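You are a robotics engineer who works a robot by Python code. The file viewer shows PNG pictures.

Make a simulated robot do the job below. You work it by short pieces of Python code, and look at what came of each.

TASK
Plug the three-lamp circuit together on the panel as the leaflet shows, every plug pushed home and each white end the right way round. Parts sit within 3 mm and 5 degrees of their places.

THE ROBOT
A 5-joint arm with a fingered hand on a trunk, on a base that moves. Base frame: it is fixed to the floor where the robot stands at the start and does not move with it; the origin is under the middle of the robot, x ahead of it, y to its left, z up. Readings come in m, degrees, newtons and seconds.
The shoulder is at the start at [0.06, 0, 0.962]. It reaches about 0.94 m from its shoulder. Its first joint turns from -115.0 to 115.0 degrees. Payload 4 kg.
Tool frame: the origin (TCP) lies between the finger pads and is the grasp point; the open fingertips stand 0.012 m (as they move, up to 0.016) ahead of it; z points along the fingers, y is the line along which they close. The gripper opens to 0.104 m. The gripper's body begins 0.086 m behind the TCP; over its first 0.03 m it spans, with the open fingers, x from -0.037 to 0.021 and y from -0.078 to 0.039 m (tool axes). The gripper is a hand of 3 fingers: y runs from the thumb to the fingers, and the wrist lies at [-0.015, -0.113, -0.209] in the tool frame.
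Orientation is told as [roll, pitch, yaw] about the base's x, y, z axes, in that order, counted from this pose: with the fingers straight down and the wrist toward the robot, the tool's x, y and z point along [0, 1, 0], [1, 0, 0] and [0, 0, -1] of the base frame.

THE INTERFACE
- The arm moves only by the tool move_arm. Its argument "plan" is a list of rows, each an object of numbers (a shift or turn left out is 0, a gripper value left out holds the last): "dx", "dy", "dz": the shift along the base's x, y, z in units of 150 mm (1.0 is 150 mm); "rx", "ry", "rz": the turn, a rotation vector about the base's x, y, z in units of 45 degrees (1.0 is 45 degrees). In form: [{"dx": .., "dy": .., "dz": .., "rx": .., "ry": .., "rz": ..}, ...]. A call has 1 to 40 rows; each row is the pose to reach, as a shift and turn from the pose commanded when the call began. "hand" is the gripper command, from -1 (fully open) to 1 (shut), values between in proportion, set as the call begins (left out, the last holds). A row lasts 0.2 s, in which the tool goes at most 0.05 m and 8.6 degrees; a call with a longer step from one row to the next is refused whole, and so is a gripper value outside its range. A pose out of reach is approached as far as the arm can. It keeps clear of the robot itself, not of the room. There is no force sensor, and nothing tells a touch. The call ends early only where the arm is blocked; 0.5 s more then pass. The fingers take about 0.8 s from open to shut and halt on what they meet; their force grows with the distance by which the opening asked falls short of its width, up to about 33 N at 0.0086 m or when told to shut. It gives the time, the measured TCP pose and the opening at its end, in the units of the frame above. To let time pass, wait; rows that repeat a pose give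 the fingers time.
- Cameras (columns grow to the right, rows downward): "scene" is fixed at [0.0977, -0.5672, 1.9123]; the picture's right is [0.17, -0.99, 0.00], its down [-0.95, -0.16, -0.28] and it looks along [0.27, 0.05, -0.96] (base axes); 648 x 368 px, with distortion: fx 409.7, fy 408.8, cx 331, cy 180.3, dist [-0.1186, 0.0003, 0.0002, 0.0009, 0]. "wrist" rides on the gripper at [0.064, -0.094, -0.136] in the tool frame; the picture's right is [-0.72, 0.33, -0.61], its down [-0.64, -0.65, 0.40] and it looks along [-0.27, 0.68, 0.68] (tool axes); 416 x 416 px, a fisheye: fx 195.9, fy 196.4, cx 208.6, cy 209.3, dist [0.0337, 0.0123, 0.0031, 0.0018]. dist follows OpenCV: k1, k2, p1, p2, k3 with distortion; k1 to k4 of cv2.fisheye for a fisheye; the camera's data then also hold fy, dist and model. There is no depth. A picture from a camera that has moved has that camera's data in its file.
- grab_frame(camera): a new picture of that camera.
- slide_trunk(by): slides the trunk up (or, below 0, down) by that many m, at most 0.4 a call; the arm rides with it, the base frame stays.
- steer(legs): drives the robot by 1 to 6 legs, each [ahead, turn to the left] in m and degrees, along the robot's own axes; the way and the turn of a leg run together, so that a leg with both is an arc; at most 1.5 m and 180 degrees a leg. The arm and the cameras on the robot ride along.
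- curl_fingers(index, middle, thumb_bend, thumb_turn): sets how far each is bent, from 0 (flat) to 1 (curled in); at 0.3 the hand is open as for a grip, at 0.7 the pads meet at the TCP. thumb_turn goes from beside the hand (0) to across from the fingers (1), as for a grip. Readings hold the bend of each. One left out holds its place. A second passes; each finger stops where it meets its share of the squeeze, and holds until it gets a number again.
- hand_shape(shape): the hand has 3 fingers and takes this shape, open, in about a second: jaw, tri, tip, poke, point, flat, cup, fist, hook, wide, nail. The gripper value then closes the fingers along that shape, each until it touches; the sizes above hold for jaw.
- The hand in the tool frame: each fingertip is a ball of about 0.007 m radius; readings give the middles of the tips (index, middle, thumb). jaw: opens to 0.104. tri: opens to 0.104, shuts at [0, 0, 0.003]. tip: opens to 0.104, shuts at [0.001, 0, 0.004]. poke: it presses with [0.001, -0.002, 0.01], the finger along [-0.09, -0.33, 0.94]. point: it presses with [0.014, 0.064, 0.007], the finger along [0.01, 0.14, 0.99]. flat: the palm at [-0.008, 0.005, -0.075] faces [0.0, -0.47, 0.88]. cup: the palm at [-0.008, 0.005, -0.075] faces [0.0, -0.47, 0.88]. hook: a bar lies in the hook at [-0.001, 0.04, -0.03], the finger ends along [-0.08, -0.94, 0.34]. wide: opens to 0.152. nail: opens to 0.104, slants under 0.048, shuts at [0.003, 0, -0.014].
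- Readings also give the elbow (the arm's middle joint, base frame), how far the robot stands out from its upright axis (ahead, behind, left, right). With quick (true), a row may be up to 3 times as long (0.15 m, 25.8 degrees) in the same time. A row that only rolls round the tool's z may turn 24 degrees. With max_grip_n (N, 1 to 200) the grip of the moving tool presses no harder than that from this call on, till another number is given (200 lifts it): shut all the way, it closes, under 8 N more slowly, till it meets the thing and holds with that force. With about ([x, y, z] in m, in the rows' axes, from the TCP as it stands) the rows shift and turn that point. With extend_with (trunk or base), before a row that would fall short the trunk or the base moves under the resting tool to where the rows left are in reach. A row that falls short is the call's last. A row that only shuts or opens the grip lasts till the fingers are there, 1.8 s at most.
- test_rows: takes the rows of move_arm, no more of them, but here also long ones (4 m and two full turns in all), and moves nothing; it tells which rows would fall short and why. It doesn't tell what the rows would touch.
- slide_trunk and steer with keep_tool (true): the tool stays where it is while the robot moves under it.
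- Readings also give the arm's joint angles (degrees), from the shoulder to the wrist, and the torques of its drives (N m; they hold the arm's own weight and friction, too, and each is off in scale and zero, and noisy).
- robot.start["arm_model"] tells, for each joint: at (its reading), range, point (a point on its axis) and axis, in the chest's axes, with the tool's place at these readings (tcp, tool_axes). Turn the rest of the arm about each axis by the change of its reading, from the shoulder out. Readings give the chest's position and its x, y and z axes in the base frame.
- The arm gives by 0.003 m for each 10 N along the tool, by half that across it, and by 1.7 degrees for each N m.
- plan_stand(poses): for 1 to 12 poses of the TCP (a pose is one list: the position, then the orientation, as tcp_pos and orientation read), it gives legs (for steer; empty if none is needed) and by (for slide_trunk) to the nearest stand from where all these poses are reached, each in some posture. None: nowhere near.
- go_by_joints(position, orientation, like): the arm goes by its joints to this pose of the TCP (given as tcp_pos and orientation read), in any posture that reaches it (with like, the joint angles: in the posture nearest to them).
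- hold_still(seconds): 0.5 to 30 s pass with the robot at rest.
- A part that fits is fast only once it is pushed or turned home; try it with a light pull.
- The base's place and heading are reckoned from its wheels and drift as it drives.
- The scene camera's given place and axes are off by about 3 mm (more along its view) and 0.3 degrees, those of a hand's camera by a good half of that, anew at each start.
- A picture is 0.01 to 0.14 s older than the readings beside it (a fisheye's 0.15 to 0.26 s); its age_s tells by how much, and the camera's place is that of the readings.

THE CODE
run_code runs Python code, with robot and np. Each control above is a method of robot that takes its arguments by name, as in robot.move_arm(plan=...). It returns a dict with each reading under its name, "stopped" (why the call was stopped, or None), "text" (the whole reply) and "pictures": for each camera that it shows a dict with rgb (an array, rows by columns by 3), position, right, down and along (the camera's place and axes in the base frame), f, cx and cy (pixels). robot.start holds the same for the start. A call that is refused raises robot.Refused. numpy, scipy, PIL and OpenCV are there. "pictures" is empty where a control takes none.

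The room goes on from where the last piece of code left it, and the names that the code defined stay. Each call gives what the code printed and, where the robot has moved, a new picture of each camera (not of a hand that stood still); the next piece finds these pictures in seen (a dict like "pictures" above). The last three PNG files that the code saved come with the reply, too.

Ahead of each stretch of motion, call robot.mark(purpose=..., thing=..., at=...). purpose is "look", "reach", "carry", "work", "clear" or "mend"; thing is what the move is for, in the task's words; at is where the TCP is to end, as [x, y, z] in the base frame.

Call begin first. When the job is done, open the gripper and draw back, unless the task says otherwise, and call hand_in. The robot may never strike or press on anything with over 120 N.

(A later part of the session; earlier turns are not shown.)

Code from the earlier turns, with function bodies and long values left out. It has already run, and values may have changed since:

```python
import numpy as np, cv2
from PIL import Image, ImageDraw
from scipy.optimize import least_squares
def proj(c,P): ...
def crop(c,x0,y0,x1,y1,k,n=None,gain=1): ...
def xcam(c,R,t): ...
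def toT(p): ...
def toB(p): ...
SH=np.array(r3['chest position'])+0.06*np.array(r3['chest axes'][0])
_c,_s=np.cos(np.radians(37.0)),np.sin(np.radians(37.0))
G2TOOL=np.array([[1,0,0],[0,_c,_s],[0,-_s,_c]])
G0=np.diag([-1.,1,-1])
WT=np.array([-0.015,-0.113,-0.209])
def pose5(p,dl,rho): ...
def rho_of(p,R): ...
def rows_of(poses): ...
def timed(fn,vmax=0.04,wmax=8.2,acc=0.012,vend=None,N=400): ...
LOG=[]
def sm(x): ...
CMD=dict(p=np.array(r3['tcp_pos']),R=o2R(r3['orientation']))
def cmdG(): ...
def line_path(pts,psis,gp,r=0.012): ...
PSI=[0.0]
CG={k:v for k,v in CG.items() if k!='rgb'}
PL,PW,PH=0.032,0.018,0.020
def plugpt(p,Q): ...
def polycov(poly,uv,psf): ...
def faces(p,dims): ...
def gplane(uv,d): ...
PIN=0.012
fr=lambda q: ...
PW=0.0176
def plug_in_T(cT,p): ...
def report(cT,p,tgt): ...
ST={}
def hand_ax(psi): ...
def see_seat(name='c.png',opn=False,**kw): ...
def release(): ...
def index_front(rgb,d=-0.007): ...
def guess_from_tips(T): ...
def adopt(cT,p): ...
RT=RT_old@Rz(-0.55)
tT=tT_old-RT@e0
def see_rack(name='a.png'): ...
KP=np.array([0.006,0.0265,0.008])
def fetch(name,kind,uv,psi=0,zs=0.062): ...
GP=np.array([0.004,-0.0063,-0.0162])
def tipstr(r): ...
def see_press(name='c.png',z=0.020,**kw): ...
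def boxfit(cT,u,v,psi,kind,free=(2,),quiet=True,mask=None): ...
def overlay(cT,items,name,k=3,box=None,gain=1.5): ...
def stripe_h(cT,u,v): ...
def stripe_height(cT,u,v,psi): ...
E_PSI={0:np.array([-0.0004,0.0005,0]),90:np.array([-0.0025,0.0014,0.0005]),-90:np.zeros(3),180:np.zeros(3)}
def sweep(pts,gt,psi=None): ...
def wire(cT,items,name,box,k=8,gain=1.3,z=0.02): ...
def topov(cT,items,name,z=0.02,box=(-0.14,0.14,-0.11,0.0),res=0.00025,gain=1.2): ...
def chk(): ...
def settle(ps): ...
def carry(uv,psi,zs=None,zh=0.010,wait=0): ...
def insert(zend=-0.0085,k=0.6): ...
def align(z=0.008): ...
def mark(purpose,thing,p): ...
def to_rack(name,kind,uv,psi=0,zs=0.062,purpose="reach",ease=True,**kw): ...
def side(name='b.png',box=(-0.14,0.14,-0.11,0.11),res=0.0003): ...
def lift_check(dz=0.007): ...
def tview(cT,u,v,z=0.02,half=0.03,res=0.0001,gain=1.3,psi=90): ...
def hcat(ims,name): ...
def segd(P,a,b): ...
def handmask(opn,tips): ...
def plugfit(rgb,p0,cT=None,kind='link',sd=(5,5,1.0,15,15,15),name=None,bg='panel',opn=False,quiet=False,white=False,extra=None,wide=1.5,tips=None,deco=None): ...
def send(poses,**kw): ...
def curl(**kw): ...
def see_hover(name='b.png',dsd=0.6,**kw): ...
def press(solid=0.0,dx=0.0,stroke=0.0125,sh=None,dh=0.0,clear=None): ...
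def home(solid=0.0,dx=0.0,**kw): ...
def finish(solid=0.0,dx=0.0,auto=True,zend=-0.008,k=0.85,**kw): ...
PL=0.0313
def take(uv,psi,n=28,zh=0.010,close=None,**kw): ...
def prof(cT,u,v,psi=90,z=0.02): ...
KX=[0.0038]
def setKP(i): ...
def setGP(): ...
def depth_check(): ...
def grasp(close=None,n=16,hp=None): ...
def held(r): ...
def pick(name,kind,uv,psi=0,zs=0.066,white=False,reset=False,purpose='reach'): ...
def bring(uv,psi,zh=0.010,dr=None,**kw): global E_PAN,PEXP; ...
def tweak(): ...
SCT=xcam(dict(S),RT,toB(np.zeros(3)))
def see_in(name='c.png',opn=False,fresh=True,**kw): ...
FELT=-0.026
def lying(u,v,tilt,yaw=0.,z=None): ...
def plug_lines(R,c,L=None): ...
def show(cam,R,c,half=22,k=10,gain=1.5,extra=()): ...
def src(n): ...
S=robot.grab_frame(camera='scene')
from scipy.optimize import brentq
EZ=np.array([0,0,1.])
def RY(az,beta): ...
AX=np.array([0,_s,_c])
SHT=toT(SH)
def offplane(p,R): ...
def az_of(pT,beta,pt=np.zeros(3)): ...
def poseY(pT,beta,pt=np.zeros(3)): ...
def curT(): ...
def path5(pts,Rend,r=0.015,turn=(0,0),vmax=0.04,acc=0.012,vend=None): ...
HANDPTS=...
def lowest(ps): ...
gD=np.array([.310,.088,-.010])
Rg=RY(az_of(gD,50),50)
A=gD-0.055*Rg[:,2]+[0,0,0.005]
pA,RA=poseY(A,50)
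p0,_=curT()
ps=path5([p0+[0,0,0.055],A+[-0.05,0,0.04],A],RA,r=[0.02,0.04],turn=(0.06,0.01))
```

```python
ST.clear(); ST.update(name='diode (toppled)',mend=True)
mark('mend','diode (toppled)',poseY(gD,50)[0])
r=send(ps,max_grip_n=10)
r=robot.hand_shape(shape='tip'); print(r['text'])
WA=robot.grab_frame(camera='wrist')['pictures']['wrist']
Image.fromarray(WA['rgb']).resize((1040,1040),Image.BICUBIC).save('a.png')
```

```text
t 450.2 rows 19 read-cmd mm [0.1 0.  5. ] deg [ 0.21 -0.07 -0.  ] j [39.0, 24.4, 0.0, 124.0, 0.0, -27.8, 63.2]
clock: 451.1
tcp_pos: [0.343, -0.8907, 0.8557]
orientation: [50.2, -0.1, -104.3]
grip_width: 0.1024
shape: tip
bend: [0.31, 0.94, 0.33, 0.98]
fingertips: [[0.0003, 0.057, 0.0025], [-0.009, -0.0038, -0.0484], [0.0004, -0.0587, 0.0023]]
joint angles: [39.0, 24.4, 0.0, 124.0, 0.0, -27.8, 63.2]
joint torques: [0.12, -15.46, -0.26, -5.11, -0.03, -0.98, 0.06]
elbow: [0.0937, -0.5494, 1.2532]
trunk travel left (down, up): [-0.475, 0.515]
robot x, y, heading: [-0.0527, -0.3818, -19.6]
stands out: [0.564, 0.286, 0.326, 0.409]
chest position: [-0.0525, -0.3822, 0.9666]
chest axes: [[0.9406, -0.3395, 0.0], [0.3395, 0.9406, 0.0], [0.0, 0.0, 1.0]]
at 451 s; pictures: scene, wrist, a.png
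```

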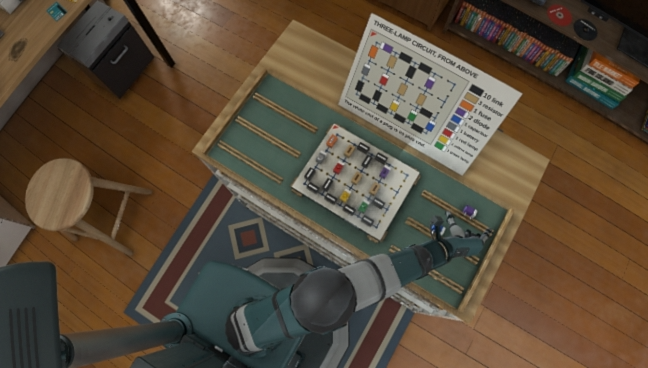

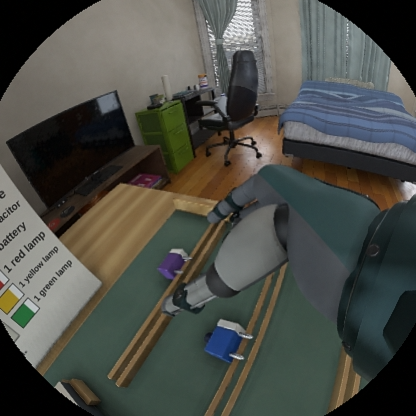

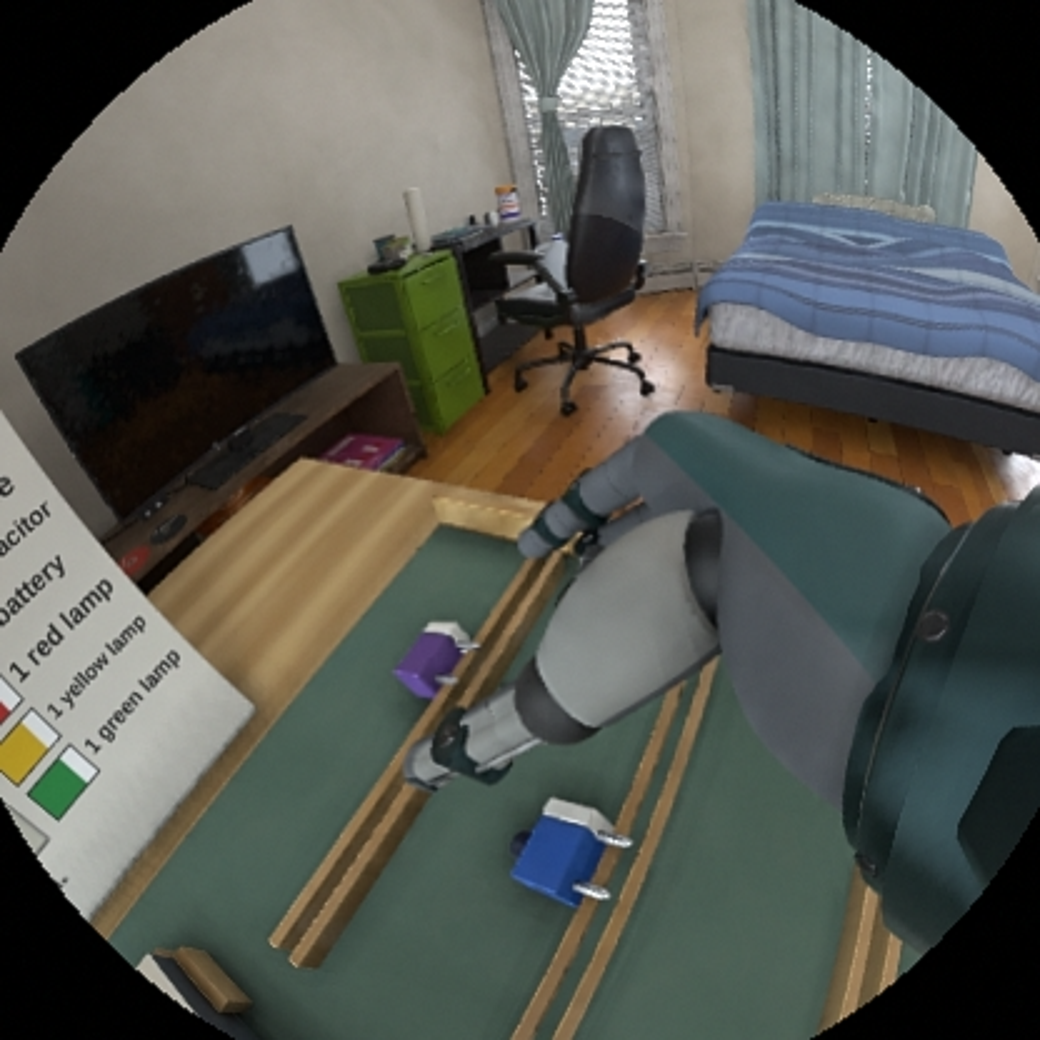

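```python
for p,R,r_ in LOG[-14:]:
    print(np.round(toT(p)*1e3,1),np.round((np.array(r_['tcp_pos'])-p)@RT*1e3,1),r_['chest position'],r_['clock'])
def camT(W):
    R,t=cmdG(); return xcam(dict(CG,rgb=W['rgb']),R.T,-R.T@t)
cA=camT(WA); print(cA['position'],toT(WA['position']))
def rails_lines():
    L=[]
    for v in(-.110,-.020,.070):
        for dv in(-.008,-.003,.003,.008):
            L.append(np.array([[u,v+dv,-.012] for u in np.linspace(.177,.395,30)]))
        L.append(np.array([[.177,v-.008,-.012],[.177,v-.008,FELT],[.177,v-.003,FELT],[.177,v-.003,-.012]]))
        L.append(np.array([[.177,v+.008,-.012],[.177,v+.008,FELT],[.177,v+.003,FELT],[.177,v+.003,-.012]]))
    return L
def ovl(cam,lines,box,k=6,gain=1.3,col='yellow'):
    x0,y0,x1,y1=box; J=crop(cam['rgb'],x0,y0,x1,y1,k,None,gain); D=ImageDraw.Draw(J)
    for s in lines: D.line([tuple(a) for a in (proj(cam,s)-[x0,y0]+.5)*k],fill=col)
    return J
ovl(cA,rails_lines()+plug_lines(*lying(310,89,32))+plug_lines(*lying(259,1,28)),(90,200,300,416),k=5).save('a.png')
crop(WA['rgb'],140,235,205,295,14,'b.png',1.5); crop(WA['rgb'],195,310,260,370,14,'c.png',1.5)
```

```text
[-362.6  -19.2   -0.4] [-0.2  0.7  3.3] [-0.0528, -0.3835, 0.9665] 414.5
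[33.6 89.7 30.4] [-1.3  1.2  3.4] [-0.0528, -0.3836, 0.9666] 418.4
[34.6 84.3 11.2] [-0.6  3.2  4.9] [-0.0528, -0.3818, 0.9651] 420.7
[36.8 63.7 17.1] [-0.7  3.4  9.9] [-0.0524, -0.3807, 0.9663] 424.3
[-363.  -101.2   22. ] [-1.   1.8  3.7] [-0.0523, -0.3813, 0.9654] 428.0
[-363.  -101.2   22. ] [-1.   1.9  3.6] [-0.0522, -0.3812, 0.9654] 428.9
[-362.3 -105.8    9.4] [0.2 0.8 2.9] [-0.0522, -0.3812, 0.9654] 431.5
[-362.3 -108.    -7.6] [-1.3  0.7  2.6] [-0.0523, -0.3812, 0.9654] 432.4
[-362.3 -109.    -0.6] [-1.5  1.5  3.1] [-0.052, -0.3813, 0.9654] 434.8
[-24.5  90.3  29.8] [0.4 1.1 3.5] [-0.0522, -0.3813, 0.9654] 438.5
[-21.4  94.4  25.5] [-0.2  1.1  2.3] [-0.0522, -0.3813, 0.9654] 440.2
[-22.5  85.8   9.9] [0.1 3.8 5.2] [-0.0519, -0.3816, 0.9654] 442.1
[-21.5  64.6  14.3] [-0.2  1.7  9.3] [-0.0537, -0.3807, 0.9664] 445.9
[318.   46.6  30.4] [0.1 0.  5. ] [-0.0525, -0.3822, 0.9666] 450.2
[ 0.2332 -0.0291  0.1671] [ 0.2321 -0.0279  0.1694]
at 451 s; pictures: a.png, b.png, c.png
```

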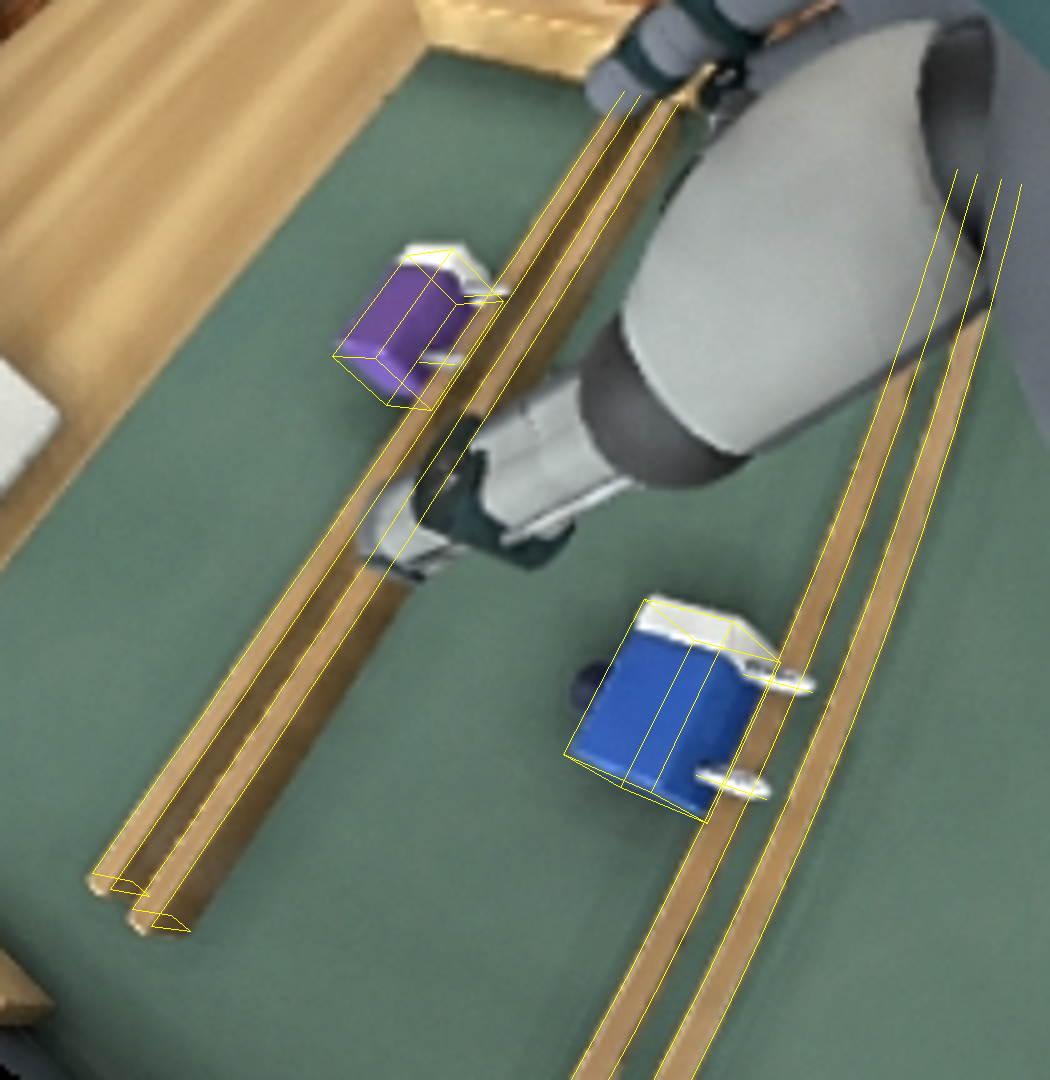

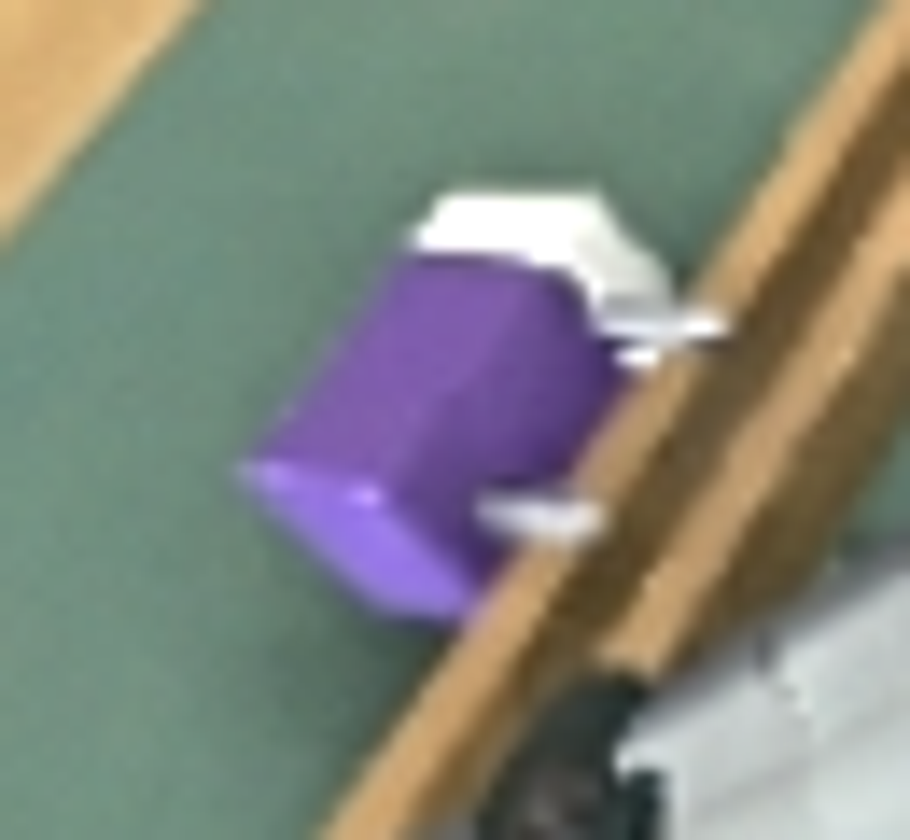

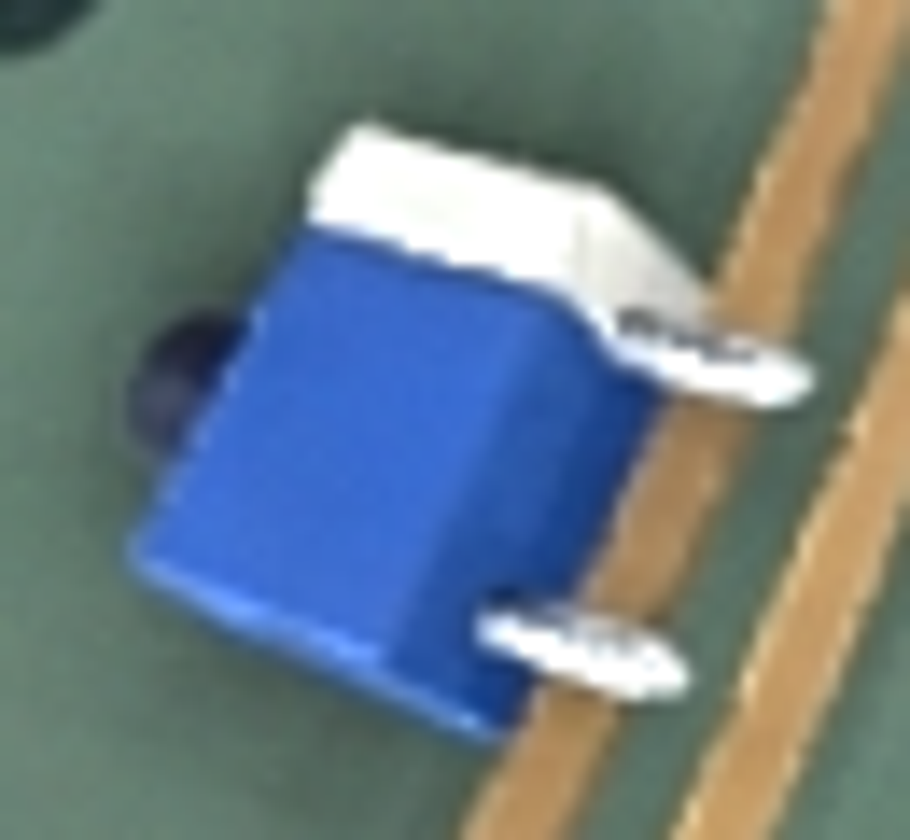

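```python
from scipy.ndimage import map_coordinates
from scipy.optimize import minimize
def samp(img,uv): return map_coordinates(img,[uv[...,1],uv[...,0]],order=1,mode='nearest')
def railfit(cam,segs,free=(1,2),verbose=True):
    """segs: list of (v0,u0,u1): fits camera shift to the bright tops of the rails"""
    I=cam['rgb'].astype(float); ch=I[...,0]
    P=np.concatenate([[[u,v0*1e-3+dv,-.012] for u in np.arange(u0,u1,2.)*1e-3] for v0,u0,u1 in segs for dv in(-.0055,.0055)])
    def sc(x):
        c=dict(cam); c['position']=cam['position']+x
        s=0
        for e in(-1,1):
            s+=np.mean(samp(ch,proj(c,P+[0,e*.0018,0]))-samp(ch,proj(c,P+[0,e*.0032,0])))
        return s
    g=np.arange(-5,5.01,0.25)*1e-3; Sx=np.array([[sc(np.array([0,a,b])) for a in g] for b in g]); k=np.unravel_index(Sx.argmax(),Sx.shape)
    x=np.array([0,g[k[1]],g[k[0]]]); c=dict(cam); c['position']=cam['position']+x
    if verbose: print('rail fit shift',x*1e3,'score %.1f'%Sx.max())
    return c
cA2=railfit(cA,[(70,180,235),(70,290,380),(-20,185,245),(-20,275,335)])
def pxs(pts,org,k): return np.array(pts,float)/k+org-0.5
def corner(sx,side,top): return np.array([sx*PL/2,0,0])+np.array([0,side*PW/2,0])+np.array([0,0,-0.01 if top else 0.01])
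def lyfit(cam,pts,uv,x0,zprior=None):
    pts=np.array(pts)
    def f(x):
        R,c=lying(x[0],x[1],x[3],x[4],z=x[2]*1e-3); res=(proj(cam,pts@R.T+c)-uv).ravel()/0.3
        t=np.radians(x[3]); zf=x[2]-10*abs(np.sin(t))-PW*500*np.cos(t)
        return np.r_[res,(zf-FELT*1e3)/(zprior or 50)]
    s=least_squares(f,x0); x=s.x; t=np.radians(x[3])
    print('u,v,z,tilt,yaw',np.round(x,1),'felt %.1f'%(x[2]-10*abs(np.sin(t))-PW*500*np.cos(t)),'rms px %.2f'%(0.3*np.sqrt(np.mean(s.fun[:-1]**2)))); return x
R_,c_=lying(0,0,30); sA=np.sign(R_[2,1]); print('side A sign',sA)
pin=lambda sx:np.array([sx*.0095,0,.022])
Pc=[corner(1,sA,1),corner(1,sA,0),corner(-1,sA,1),corner(-1,sA,0),corner(-1,-sA,0),pin(1),pin(-1)]
uc=pxs([(362,118),(600,185),(125,555),(382,665),(505,742),(812,382),(690,680)],(195,310),14)
Pd=[corner(1,sA,1),corner(1,sA,0),corner(-1,sA,1),corner(-1,sA,0),corner(-1,-sA,1),pin(1),pin(-1)]
ud=pxs([(440,190),(597,190),(240,468),(372,497),(378,608),(730,328),(605,522)],(140,235),14)
for cam in(cA,cA2):
    for zp in(None,1):
        xc=lyfit(cam,Pc,uc,[259,1,-14,28,0],zp); xd=lyfit(cam,Pd,ud,[310,89,-14,30,0],zp)
ovl(cA2,rails_lines()+plug_lines(*lying(*xd[[0,1,3,4]],z=xd[2]*1e-3))+plug_lines(*lying(*xc[[0,1,3,4]],z=xc[2]*1e-3)),(90,200,300,416),k=5).save('a.png')
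```

```text
rail fit shift [ 0.   -0.25 -0.25] score 80.1
side A sign 1.0
u,v,z,tilt,yaw [260.3   0.5 -11.6  23.2  -0.2] felt -23.7 rms px 0.57
u,v,z,tilt,yaw [311.1  87.3  -9.3  24.2   0.7] felt -21.4 rms px 0.37
u,v,z,tilt,yaw [260.4   0.7 -12.7  23.1  -0.2] felt -24.7 rms px 0.57
u,v,z,tilt,yaw [312.4  89.4 -12.3  23.8   0.9] felt -24.4 rms px 0.41
u,v,z,tilt,yaw [260.3   0.3 -11.9  23.2  -0.2] felt -23.9 rms px 0.57
u,v,z,tilt,yaw [311.1  87.1  -9.5  24.2   0.7] felt -21.6 rms px 0.37
u,v,z,tilt,yaw [260.4   0.4 -12.8  23.1  -0.2] felt -24.8 rms px 0.57
u,v,z,tilt,yaw [312.3  89.  -12.4  23.9   0.9] felt -24.4 rms px 0.41
at 451 s; pictures: a.png
```

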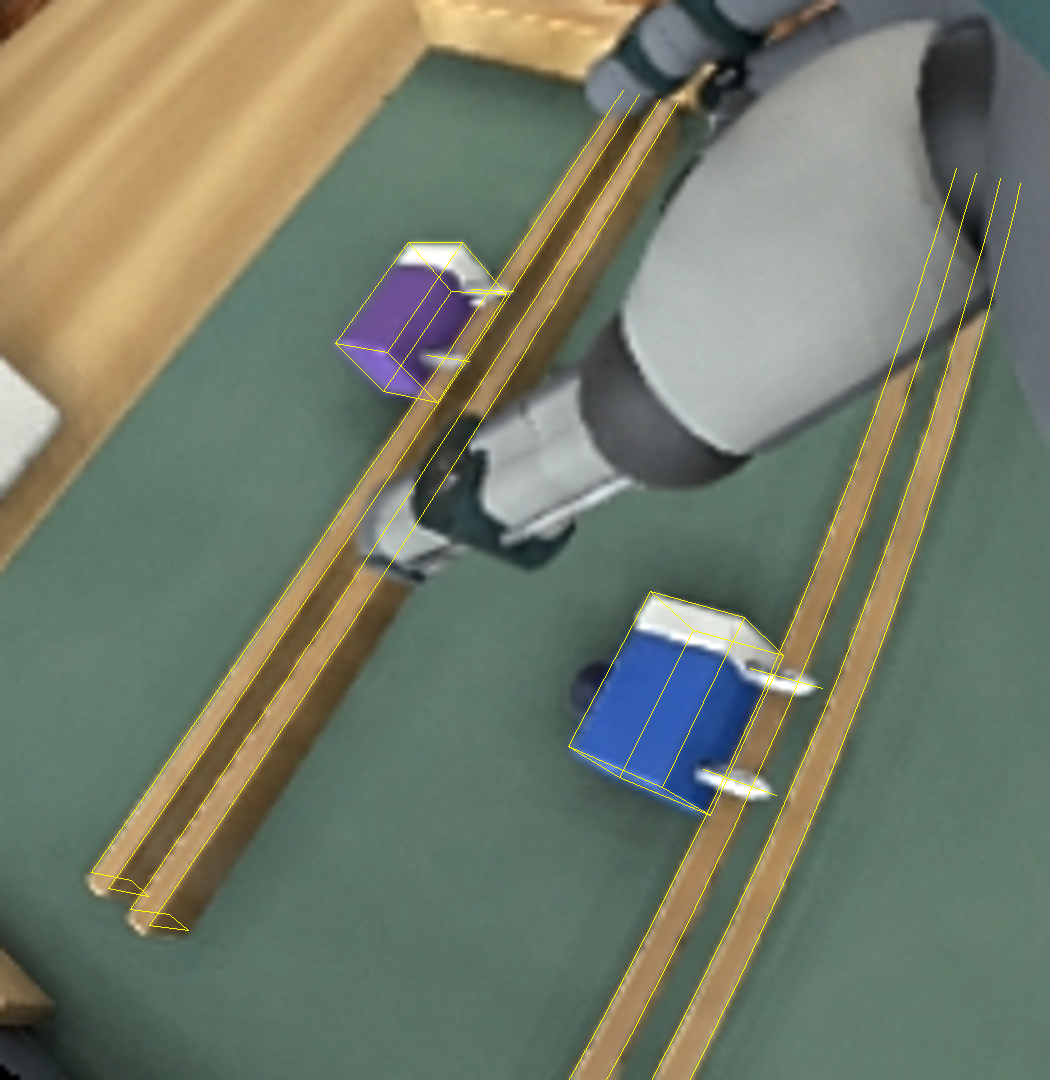

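```python
def RY(az,beta,gam=0.):
    a,b,g=np.radians([az,beta,gam]); yh=np.array([np.sin(a),np.cos(a),0]); m=np.cross(EZ,yh)
    y=yh*np.cos(g)-EZ*np.sin(g); w=EZ*np.cos(g)+yh*np.sin(g); z=-np.cos(b)*w+np.sin(b)*m
    return np.stack([np.cross(y,z),y,z],1)
def az_of(pT,beta,pt=np.zeros(3),gam=0.):
    return brentq(lambda az:(lambda R:offplane(pT-R@pt,R))(RY(az,beta,gam)),-60,130)
def poseY(pT,beta,pt=np.zeros(3),gam=0.):
    R=RY(az_of(pT,beta,pt,gam),beta,gam); return toB(pT-R@pt),RT@R
PT=np.array([0.0005,-0.0008,0.0065]); YS=dict(beta=50.,gam=0.)
def pinchpt(): p,R=curT(); return p+R@PT
def goY(pts,beta=None,gam=None,r=0.006,turn=(0,0),vmax=0.04,acc=0.010,vend=None):
    beta=YS['beta'] if beta is None else beta; gam=YS['gam'] if gam is None else gam; b0,g0=YS['beta'],YS['gam']
    Q,L=line_path([pinchpt()]+list(pts),None,None,r); a,b=turn[0],max(L[-1]-turn[1],turn[0]+1e-6)
    def fn(s):
        l=s*L[-1]; p=np.array([np.interp(l,L,Q[:,k]) for k in range(3)]); x=np.clip((l-a)/(b-a),0,1)
        return poseY(p,b0+(beta-b0)*x,PT,g0+(gam-g0)*x)
    YS['next']=(beta,gam); return timed(fn,vmax=vmax,acc=acc,vend=vend,N=150)
def sendY(ps,**kw):
    r=send(ps,**kw); YS['beta'],YS['gam']=YS['next']; print('width',r['grip_width'],np.round(np.array(r['fingertips'])[[0,2]]*1e3,1).tolist(),r['joint torques']); return r
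def tipsT(r): p,R=curT(); return np.array(r['fingertips'])@R.T+p
def wshot():
    return camT(robot.grab_frame(camera='wrist')['pictures']['wrist'])
def circ(P,cam,rad=0.007):
    d=P-cam['position']; d/=np.linalg.norm(d); a=np.cross(d,EZ); a/=np.linalg.norm(a); b=np.cross(d,a)
    return np.array([P+rad*(a*np.cos(t)+b*np.sin(t)) for t in np.linspace(0,2*np.pi,25)])
gD=np.array([.3128,.0915,-.0103]); Rg=RY(az_of(gD,50,PT,4),50,4); print(az_of(gD,50,PT,4))
B=gD-0.008*Rg[:,2]+[0,0,0.007]
ps=goY([B],50,4)
r=sendY(settle(ps),hand=0.19,max_grip_n=10); print(np.round(tipsT(r)*1e3,1))
cB=wshot(); T_=tipsT(r)
ovl(cB,rails_lines()+plug_lines(*lying(312.8,90,23,0.8,z=-.0135))+[circ(T_[0],cB),circ(T_[2],cB)],(140,210,250,320),k=9).save('a.png')
```

```text
81.3118161403758
t 452.7 rows 6 read-cmd mm [1.2 0.  4.4] deg [ 0.14 -0.28  0.11] j [37.0, 30.4, 0.0, 117.2, 0.0, -24.2, 66.4]
width 0.0408 [[-0.1, 25.9, 3.8], [-0.1, -26.8, 2.8]] [0.13, -17.52, -0.19, -4.94, -0.05, -0.97, 0.03]
[[340.9  86.9   1.2]
 [320.   37.7  30. ]
 [289.   78.6   5.6]]
at 453 s; pictures: scene, wrist, a.png
```

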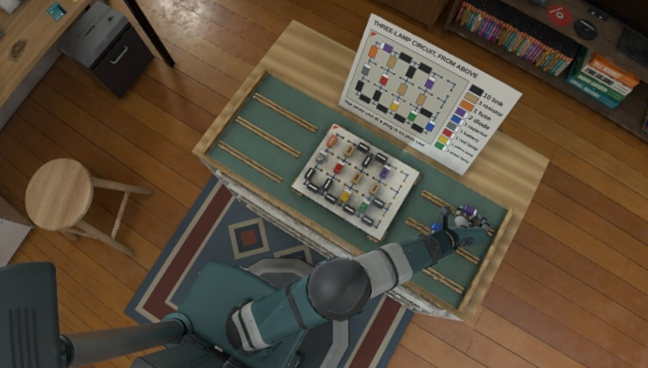

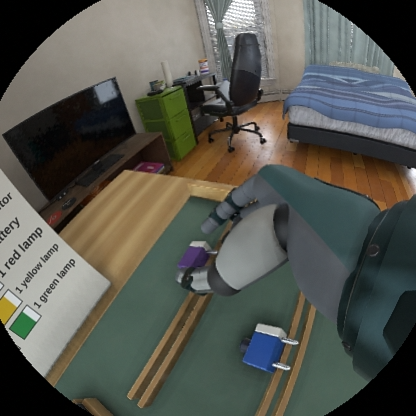

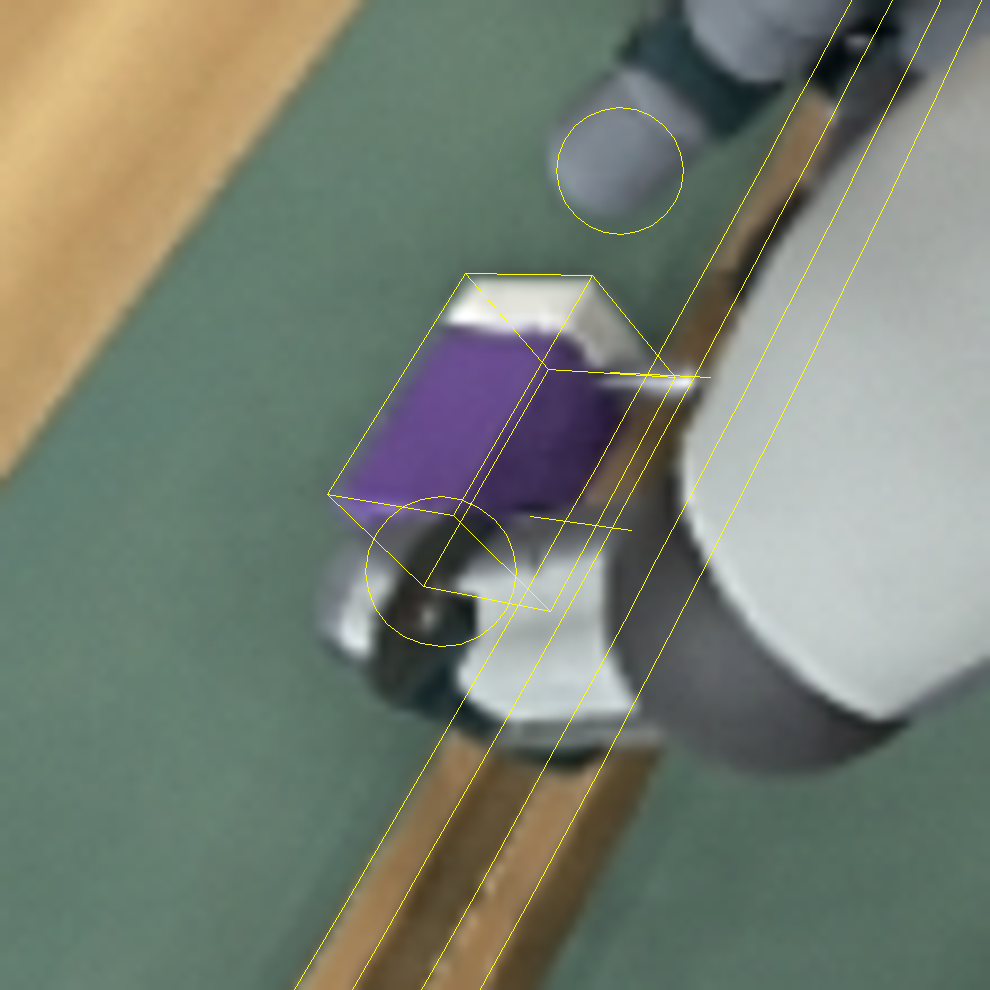

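```python
g_=robot.grab_frame(camera='wrist'); print({k:v for k,v in g_.items() if k!='pictures'})
cB=camT(g_['pictures']['wrist'])
J1=ovl(cB,[circ(T_[0],cB),circ(T_[2],cB)],(160,210,240,310),k=9)
cS=dict(SCT,rgb=robot.grab_frame(camera='scene')['pictures']['scene']['rgb'])
uv=proj(cS,gD).astype(int); J2=ovl(cS,[circ(T_[0],cS),circ(T_[2],cS)]+plug_lines(*lying(312.8,90,23,0.8,z=-.0135)),(uv[0]-25,uv[1]-25,uv[0]+25,uv[1]+25),k=18,gain=1.5)
hcat([J1,J2],'a.png')
```

```text
{'stopped': None, 'text': 'taken', 'taken': ''}
at 453 s; pictures: a.png
```

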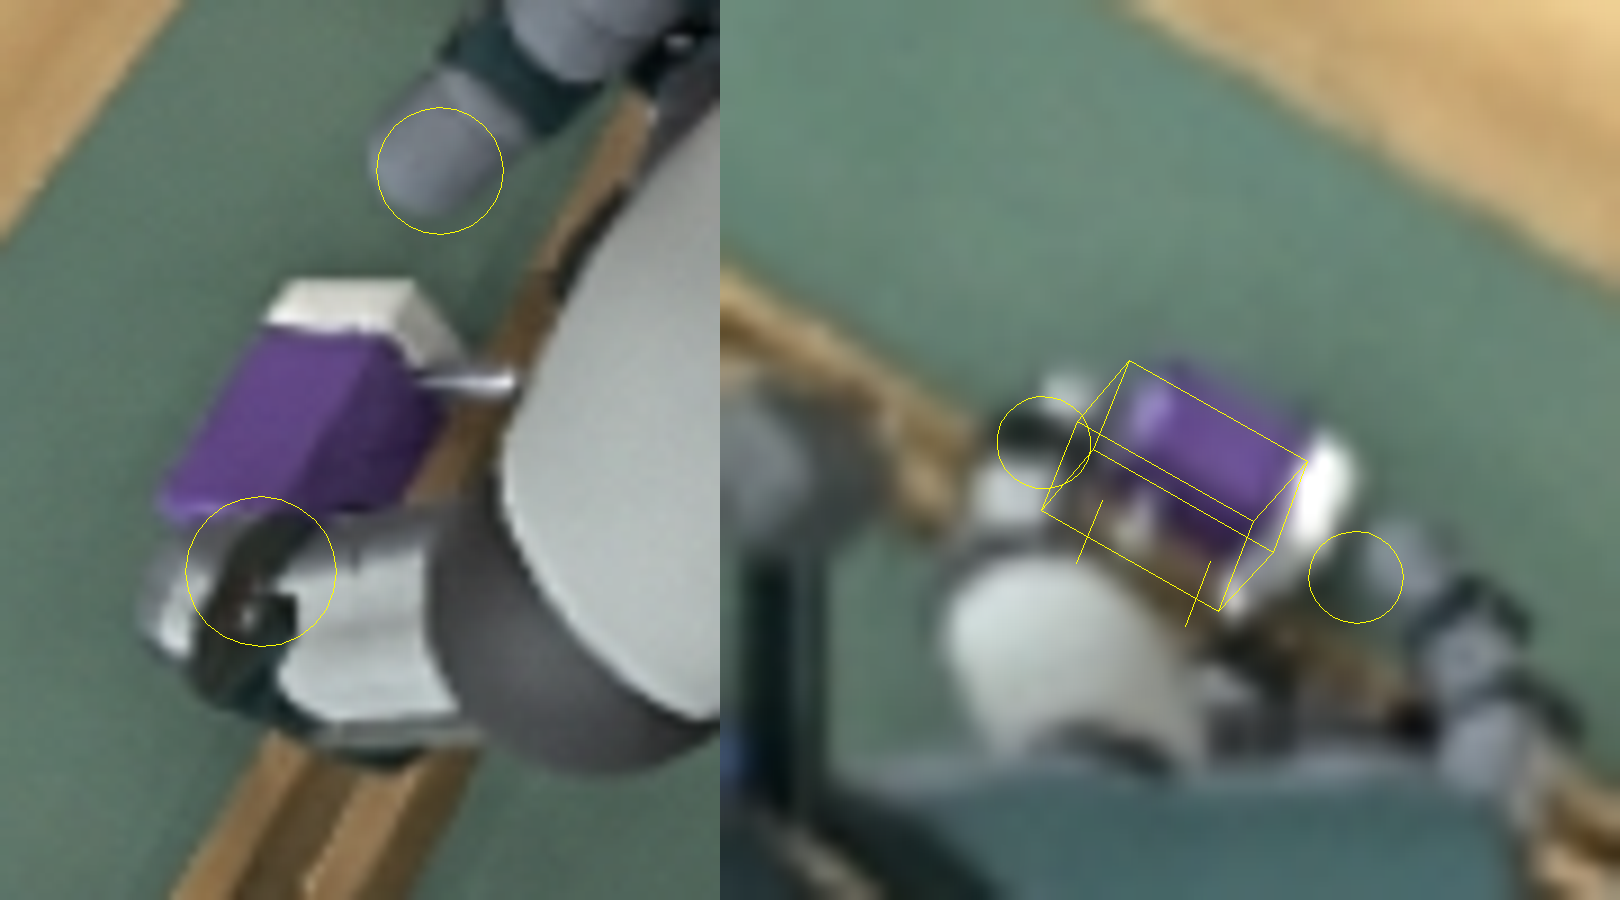

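```python
PT=np.array([0.0,-0.0005,0.0042]); tq0=np.array(r['joint torques'])
gD=np.array([.3125,.0917,-.0103])
ps=goY([gD],50,4,acc=0.006)
r=sendY(ps); print('dtq',np.round(np.array(r['joint torques'])-tq0,2))
r=sendY([(CMD['p'],CMD['R'])],hand=1,max_grip_n=5); T_=tipsT(r); print(np.round(T_*1e3,1))
cB=wshot()
ovl(cB,rails_lines()+plug_lines(*lying(312.8,90,23,0.8,z=-.0135))+[circ(T_[0],cB),circ(T_[2],cB)],(150,200,250,300),k=9).save('a.png')
```

```text
t 453.8 rows 4 read-cmd mm [1.9 1.  4.8] deg [ 0.16 -0.38  0.02] j [36.4, 32.9, 0.0, 115.8, 0.0, -25.4, 66.4]
width 0.0425 [[0.3, 27.9, 4.9], [-0.4, -29.2, 3.2]] [-0.11, -17.41, -0.11, -5.04, -0.04, -0.89, 0.09]
dtq [-0.24  0.11  0.08 -0.1   0.01  0.08  0.06]
t 454.9 rows 1 read-cmd mm [1.9 1.1 4.7] deg [ 0.16 -0.38  0.02] j [36.4, 32.9, 0.0, 115.8, 0.0, -25.4, 66.4]
width 0.0315 [[-0.2, 21.4, 4.4], [-0.3, -22.0, 1.4]] [0.2, -16.75, -0.05, -4.78, -0.05, -0.76, 0.01]
[[334.1  95.1 -12.1]
 [317.8  45.   16.8]
 [291.8  86.1  -7.2]]
at 455 s; pictures: scene, wrist, a.png
```

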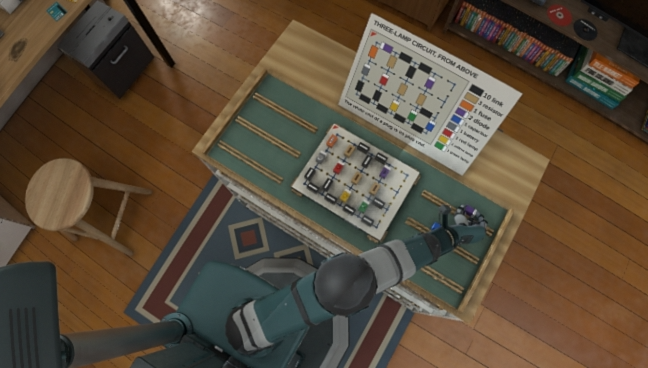

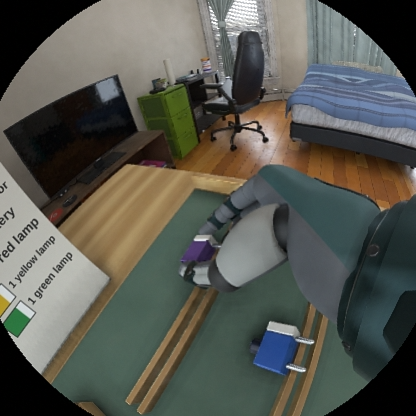

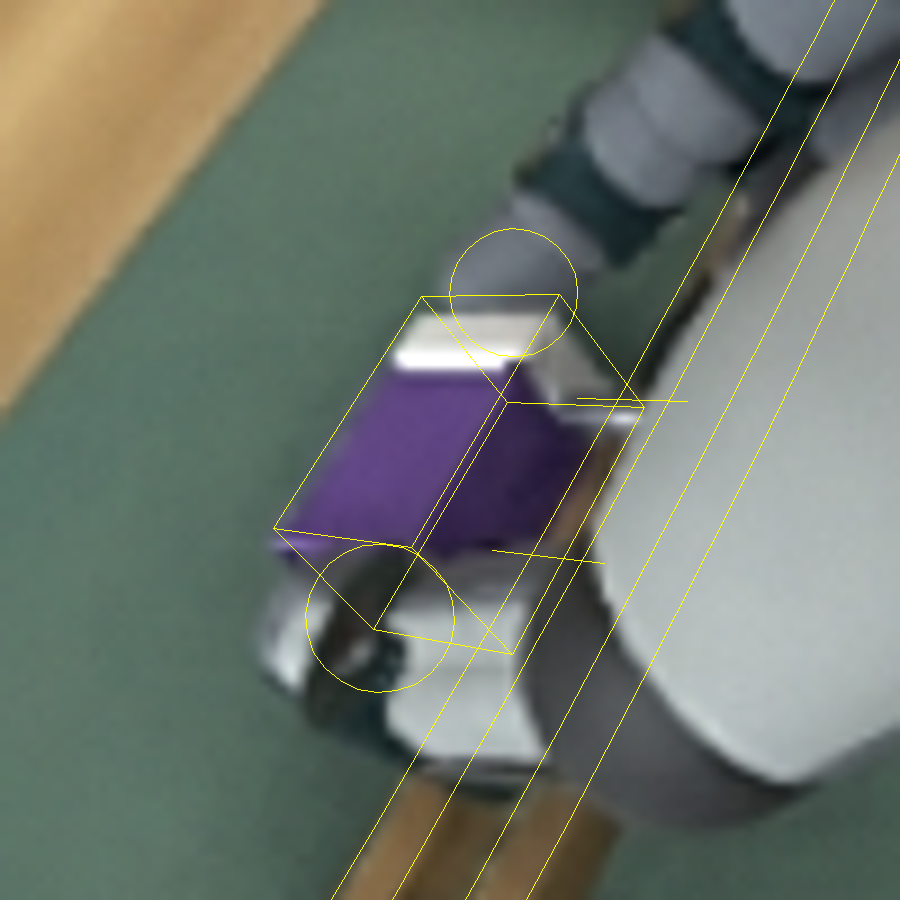

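```python
sD=gD+[-0.004,0.028,-0.0004]
mark('mend','diode (toppled): lay it flat, clear of the rail',poseY(sD,50,PT,4)[0])
ps=goY([gD+[0,0.001,0.008],sD+[0,-0.002,0.008],sD],50,4,r=0.007,acc=0.006)
r=sendY(ps)
c1=wshot()
r=sendY([(CMD['p'],CMD['R'])]*2,hand=0.36); T_=tipsT(r); print(np.round(T_*1e3,1))
cB=wshot()
hcat([ovl(c1,rails_lines(),(150,200,250,300),k=8),ovl(cB,rails_lines()+plug_lines(*lying(308.8,114,0,0.8,z=-.0172))+[circ(T_[0],cB),circ(T_[2],cB)],(150,200,250,300),k=8)],'a.png')
```

```text
t 456.4 rows 5 read-cmd mm [-0.  -1.1  4.2] deg [ 0.13 -0.18 -0.05] j [34.8, 35.3, 0.0, 111.2, 0.0, -23.0, 66.6]
width 0.0288 [[-0.2, 21.4, 4.4], [0.0, -22.4, 2.7]] [0.11, -16.83, -0.12, -4.3, -0.01, -0.68, 0.04]
t 457.5 rows 2 read-cmd mm [0.6 0.7 2.1] deg [ 0.12 -0.08 -0.05] j [34.8, 35.4, 0.0, 111.2, 0.0, -23.1, 66.6]
width 0.0335 [[0.5, 22.8, 3.7], [-0.2, -23.7, 2.4]] [0.2, -18.65, -0.31, -5.25, -0.05, -0.96, 0.05]
[[331.4 123.9 -11.6]
 [315.7  69.5  19.7]
 [286.1 114.   -8.1]]
at 458 s; pictures: scene, wrist, a.png
```

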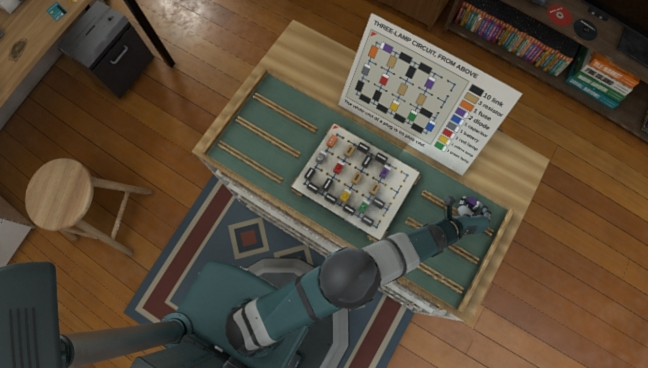

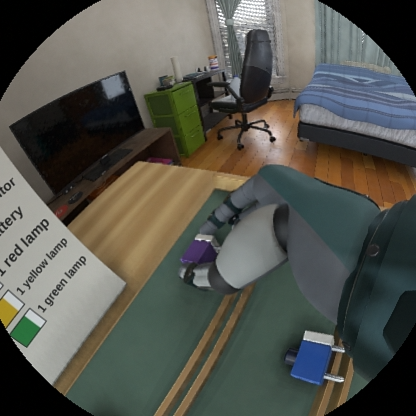

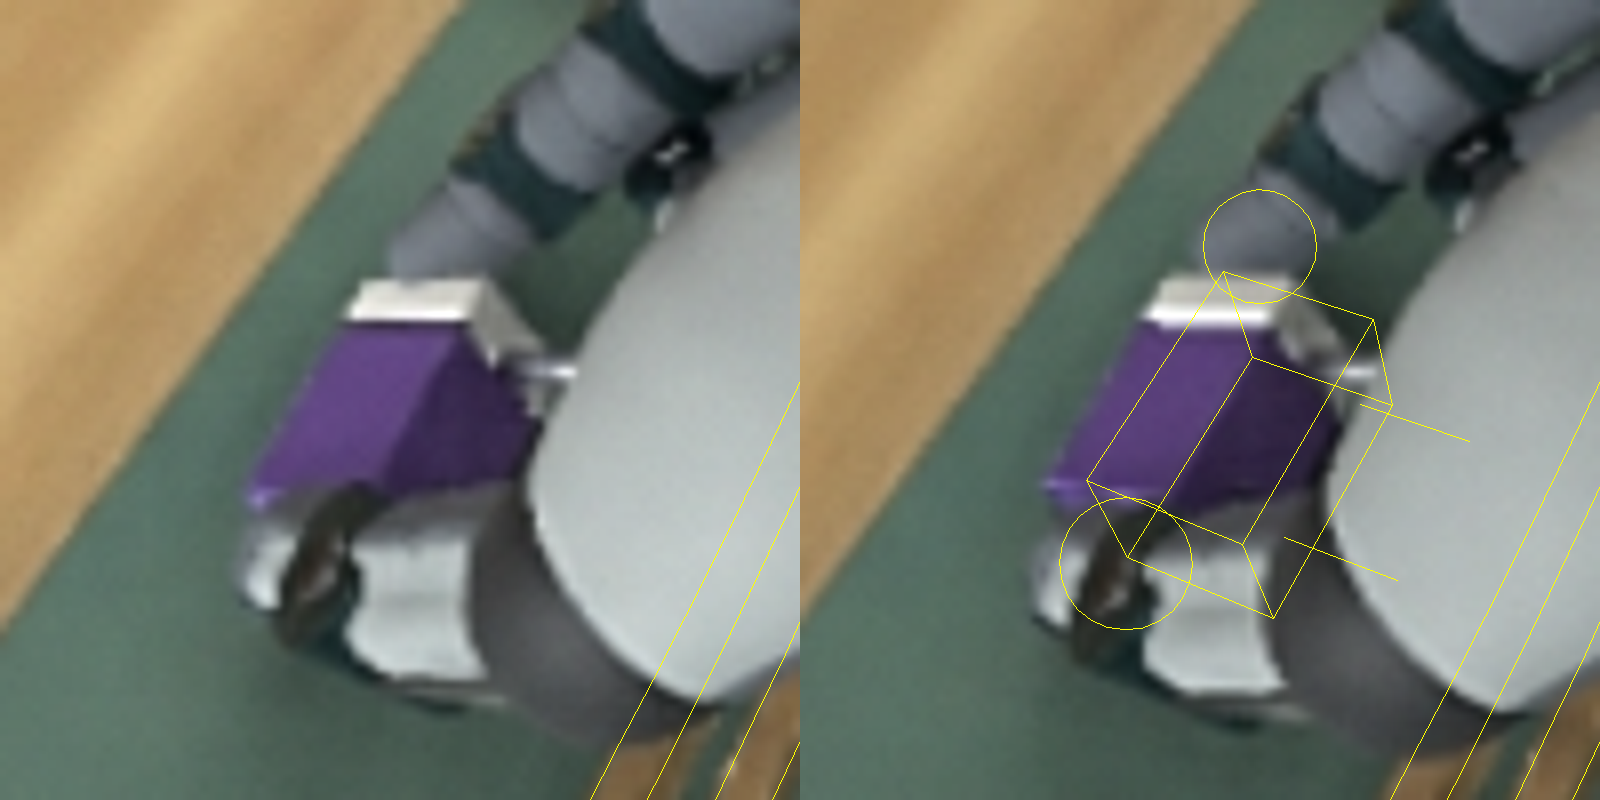

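```python
cB=wshot()
hcat([ovl(c1,rails_lines(),(150,200,250,300),k=8),ovl(cB,[circ(T_[0],cB),circ(T_[2],cB)],(150,200,250,300),k=8)],'a.png')
```

```text
at 458 s; pictures: a.png
```

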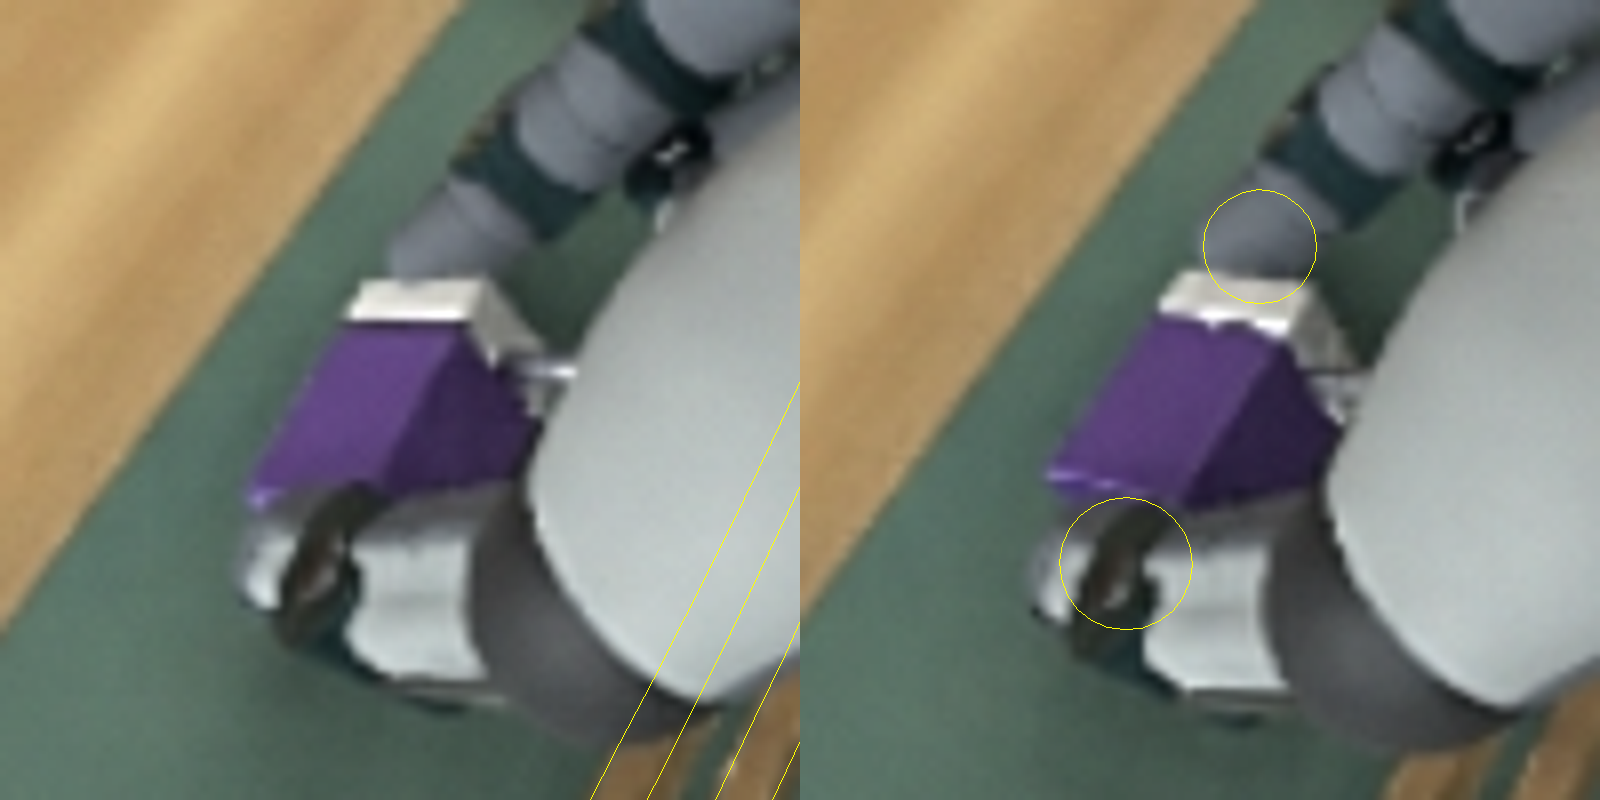

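```python
cD=np.array([.3085,.1155,-.0138])
ps=goY([cD],48,0,acc=0.004)
r=sendY([(CMD['p'],CMD['R'])]+settle(ps),hand=0.31); T_=tipsT(r); print(np.round(T_*1e3,1))
cB=wshot()
hcat([ovl(cB,[],(150,200,250,300),k=8),ovl(cB,rails_lines()+plug_lines(*lying(308.8,114,0,2,z=-.0172))+[circ(T_[0],cB),circ(T_[2],cB)],(150,200,250,300),k=8)],'a.png')
```

```text
t 459.6 rows 8 read-cmd mm [-0.3  0.6  3.3] deg [ 0.13  0.34 -0.27] j [34.9, 35.4, 0.0, 112.0, 0.0, -25.0, 61.9]
width 0.036 [[0.2, 25.5, 3.4], [0.8, -25.8, 2.9]] [0.05, -18.61, -0.07, -5.2, 0.01, -0.92, 0.08]
[[333.9 120.9 -13.1]
 [315.3  71.3  13.8]
 [284.  109.4 -12.3]]
at 460 s; pictures: scene, wrist, a.png
```

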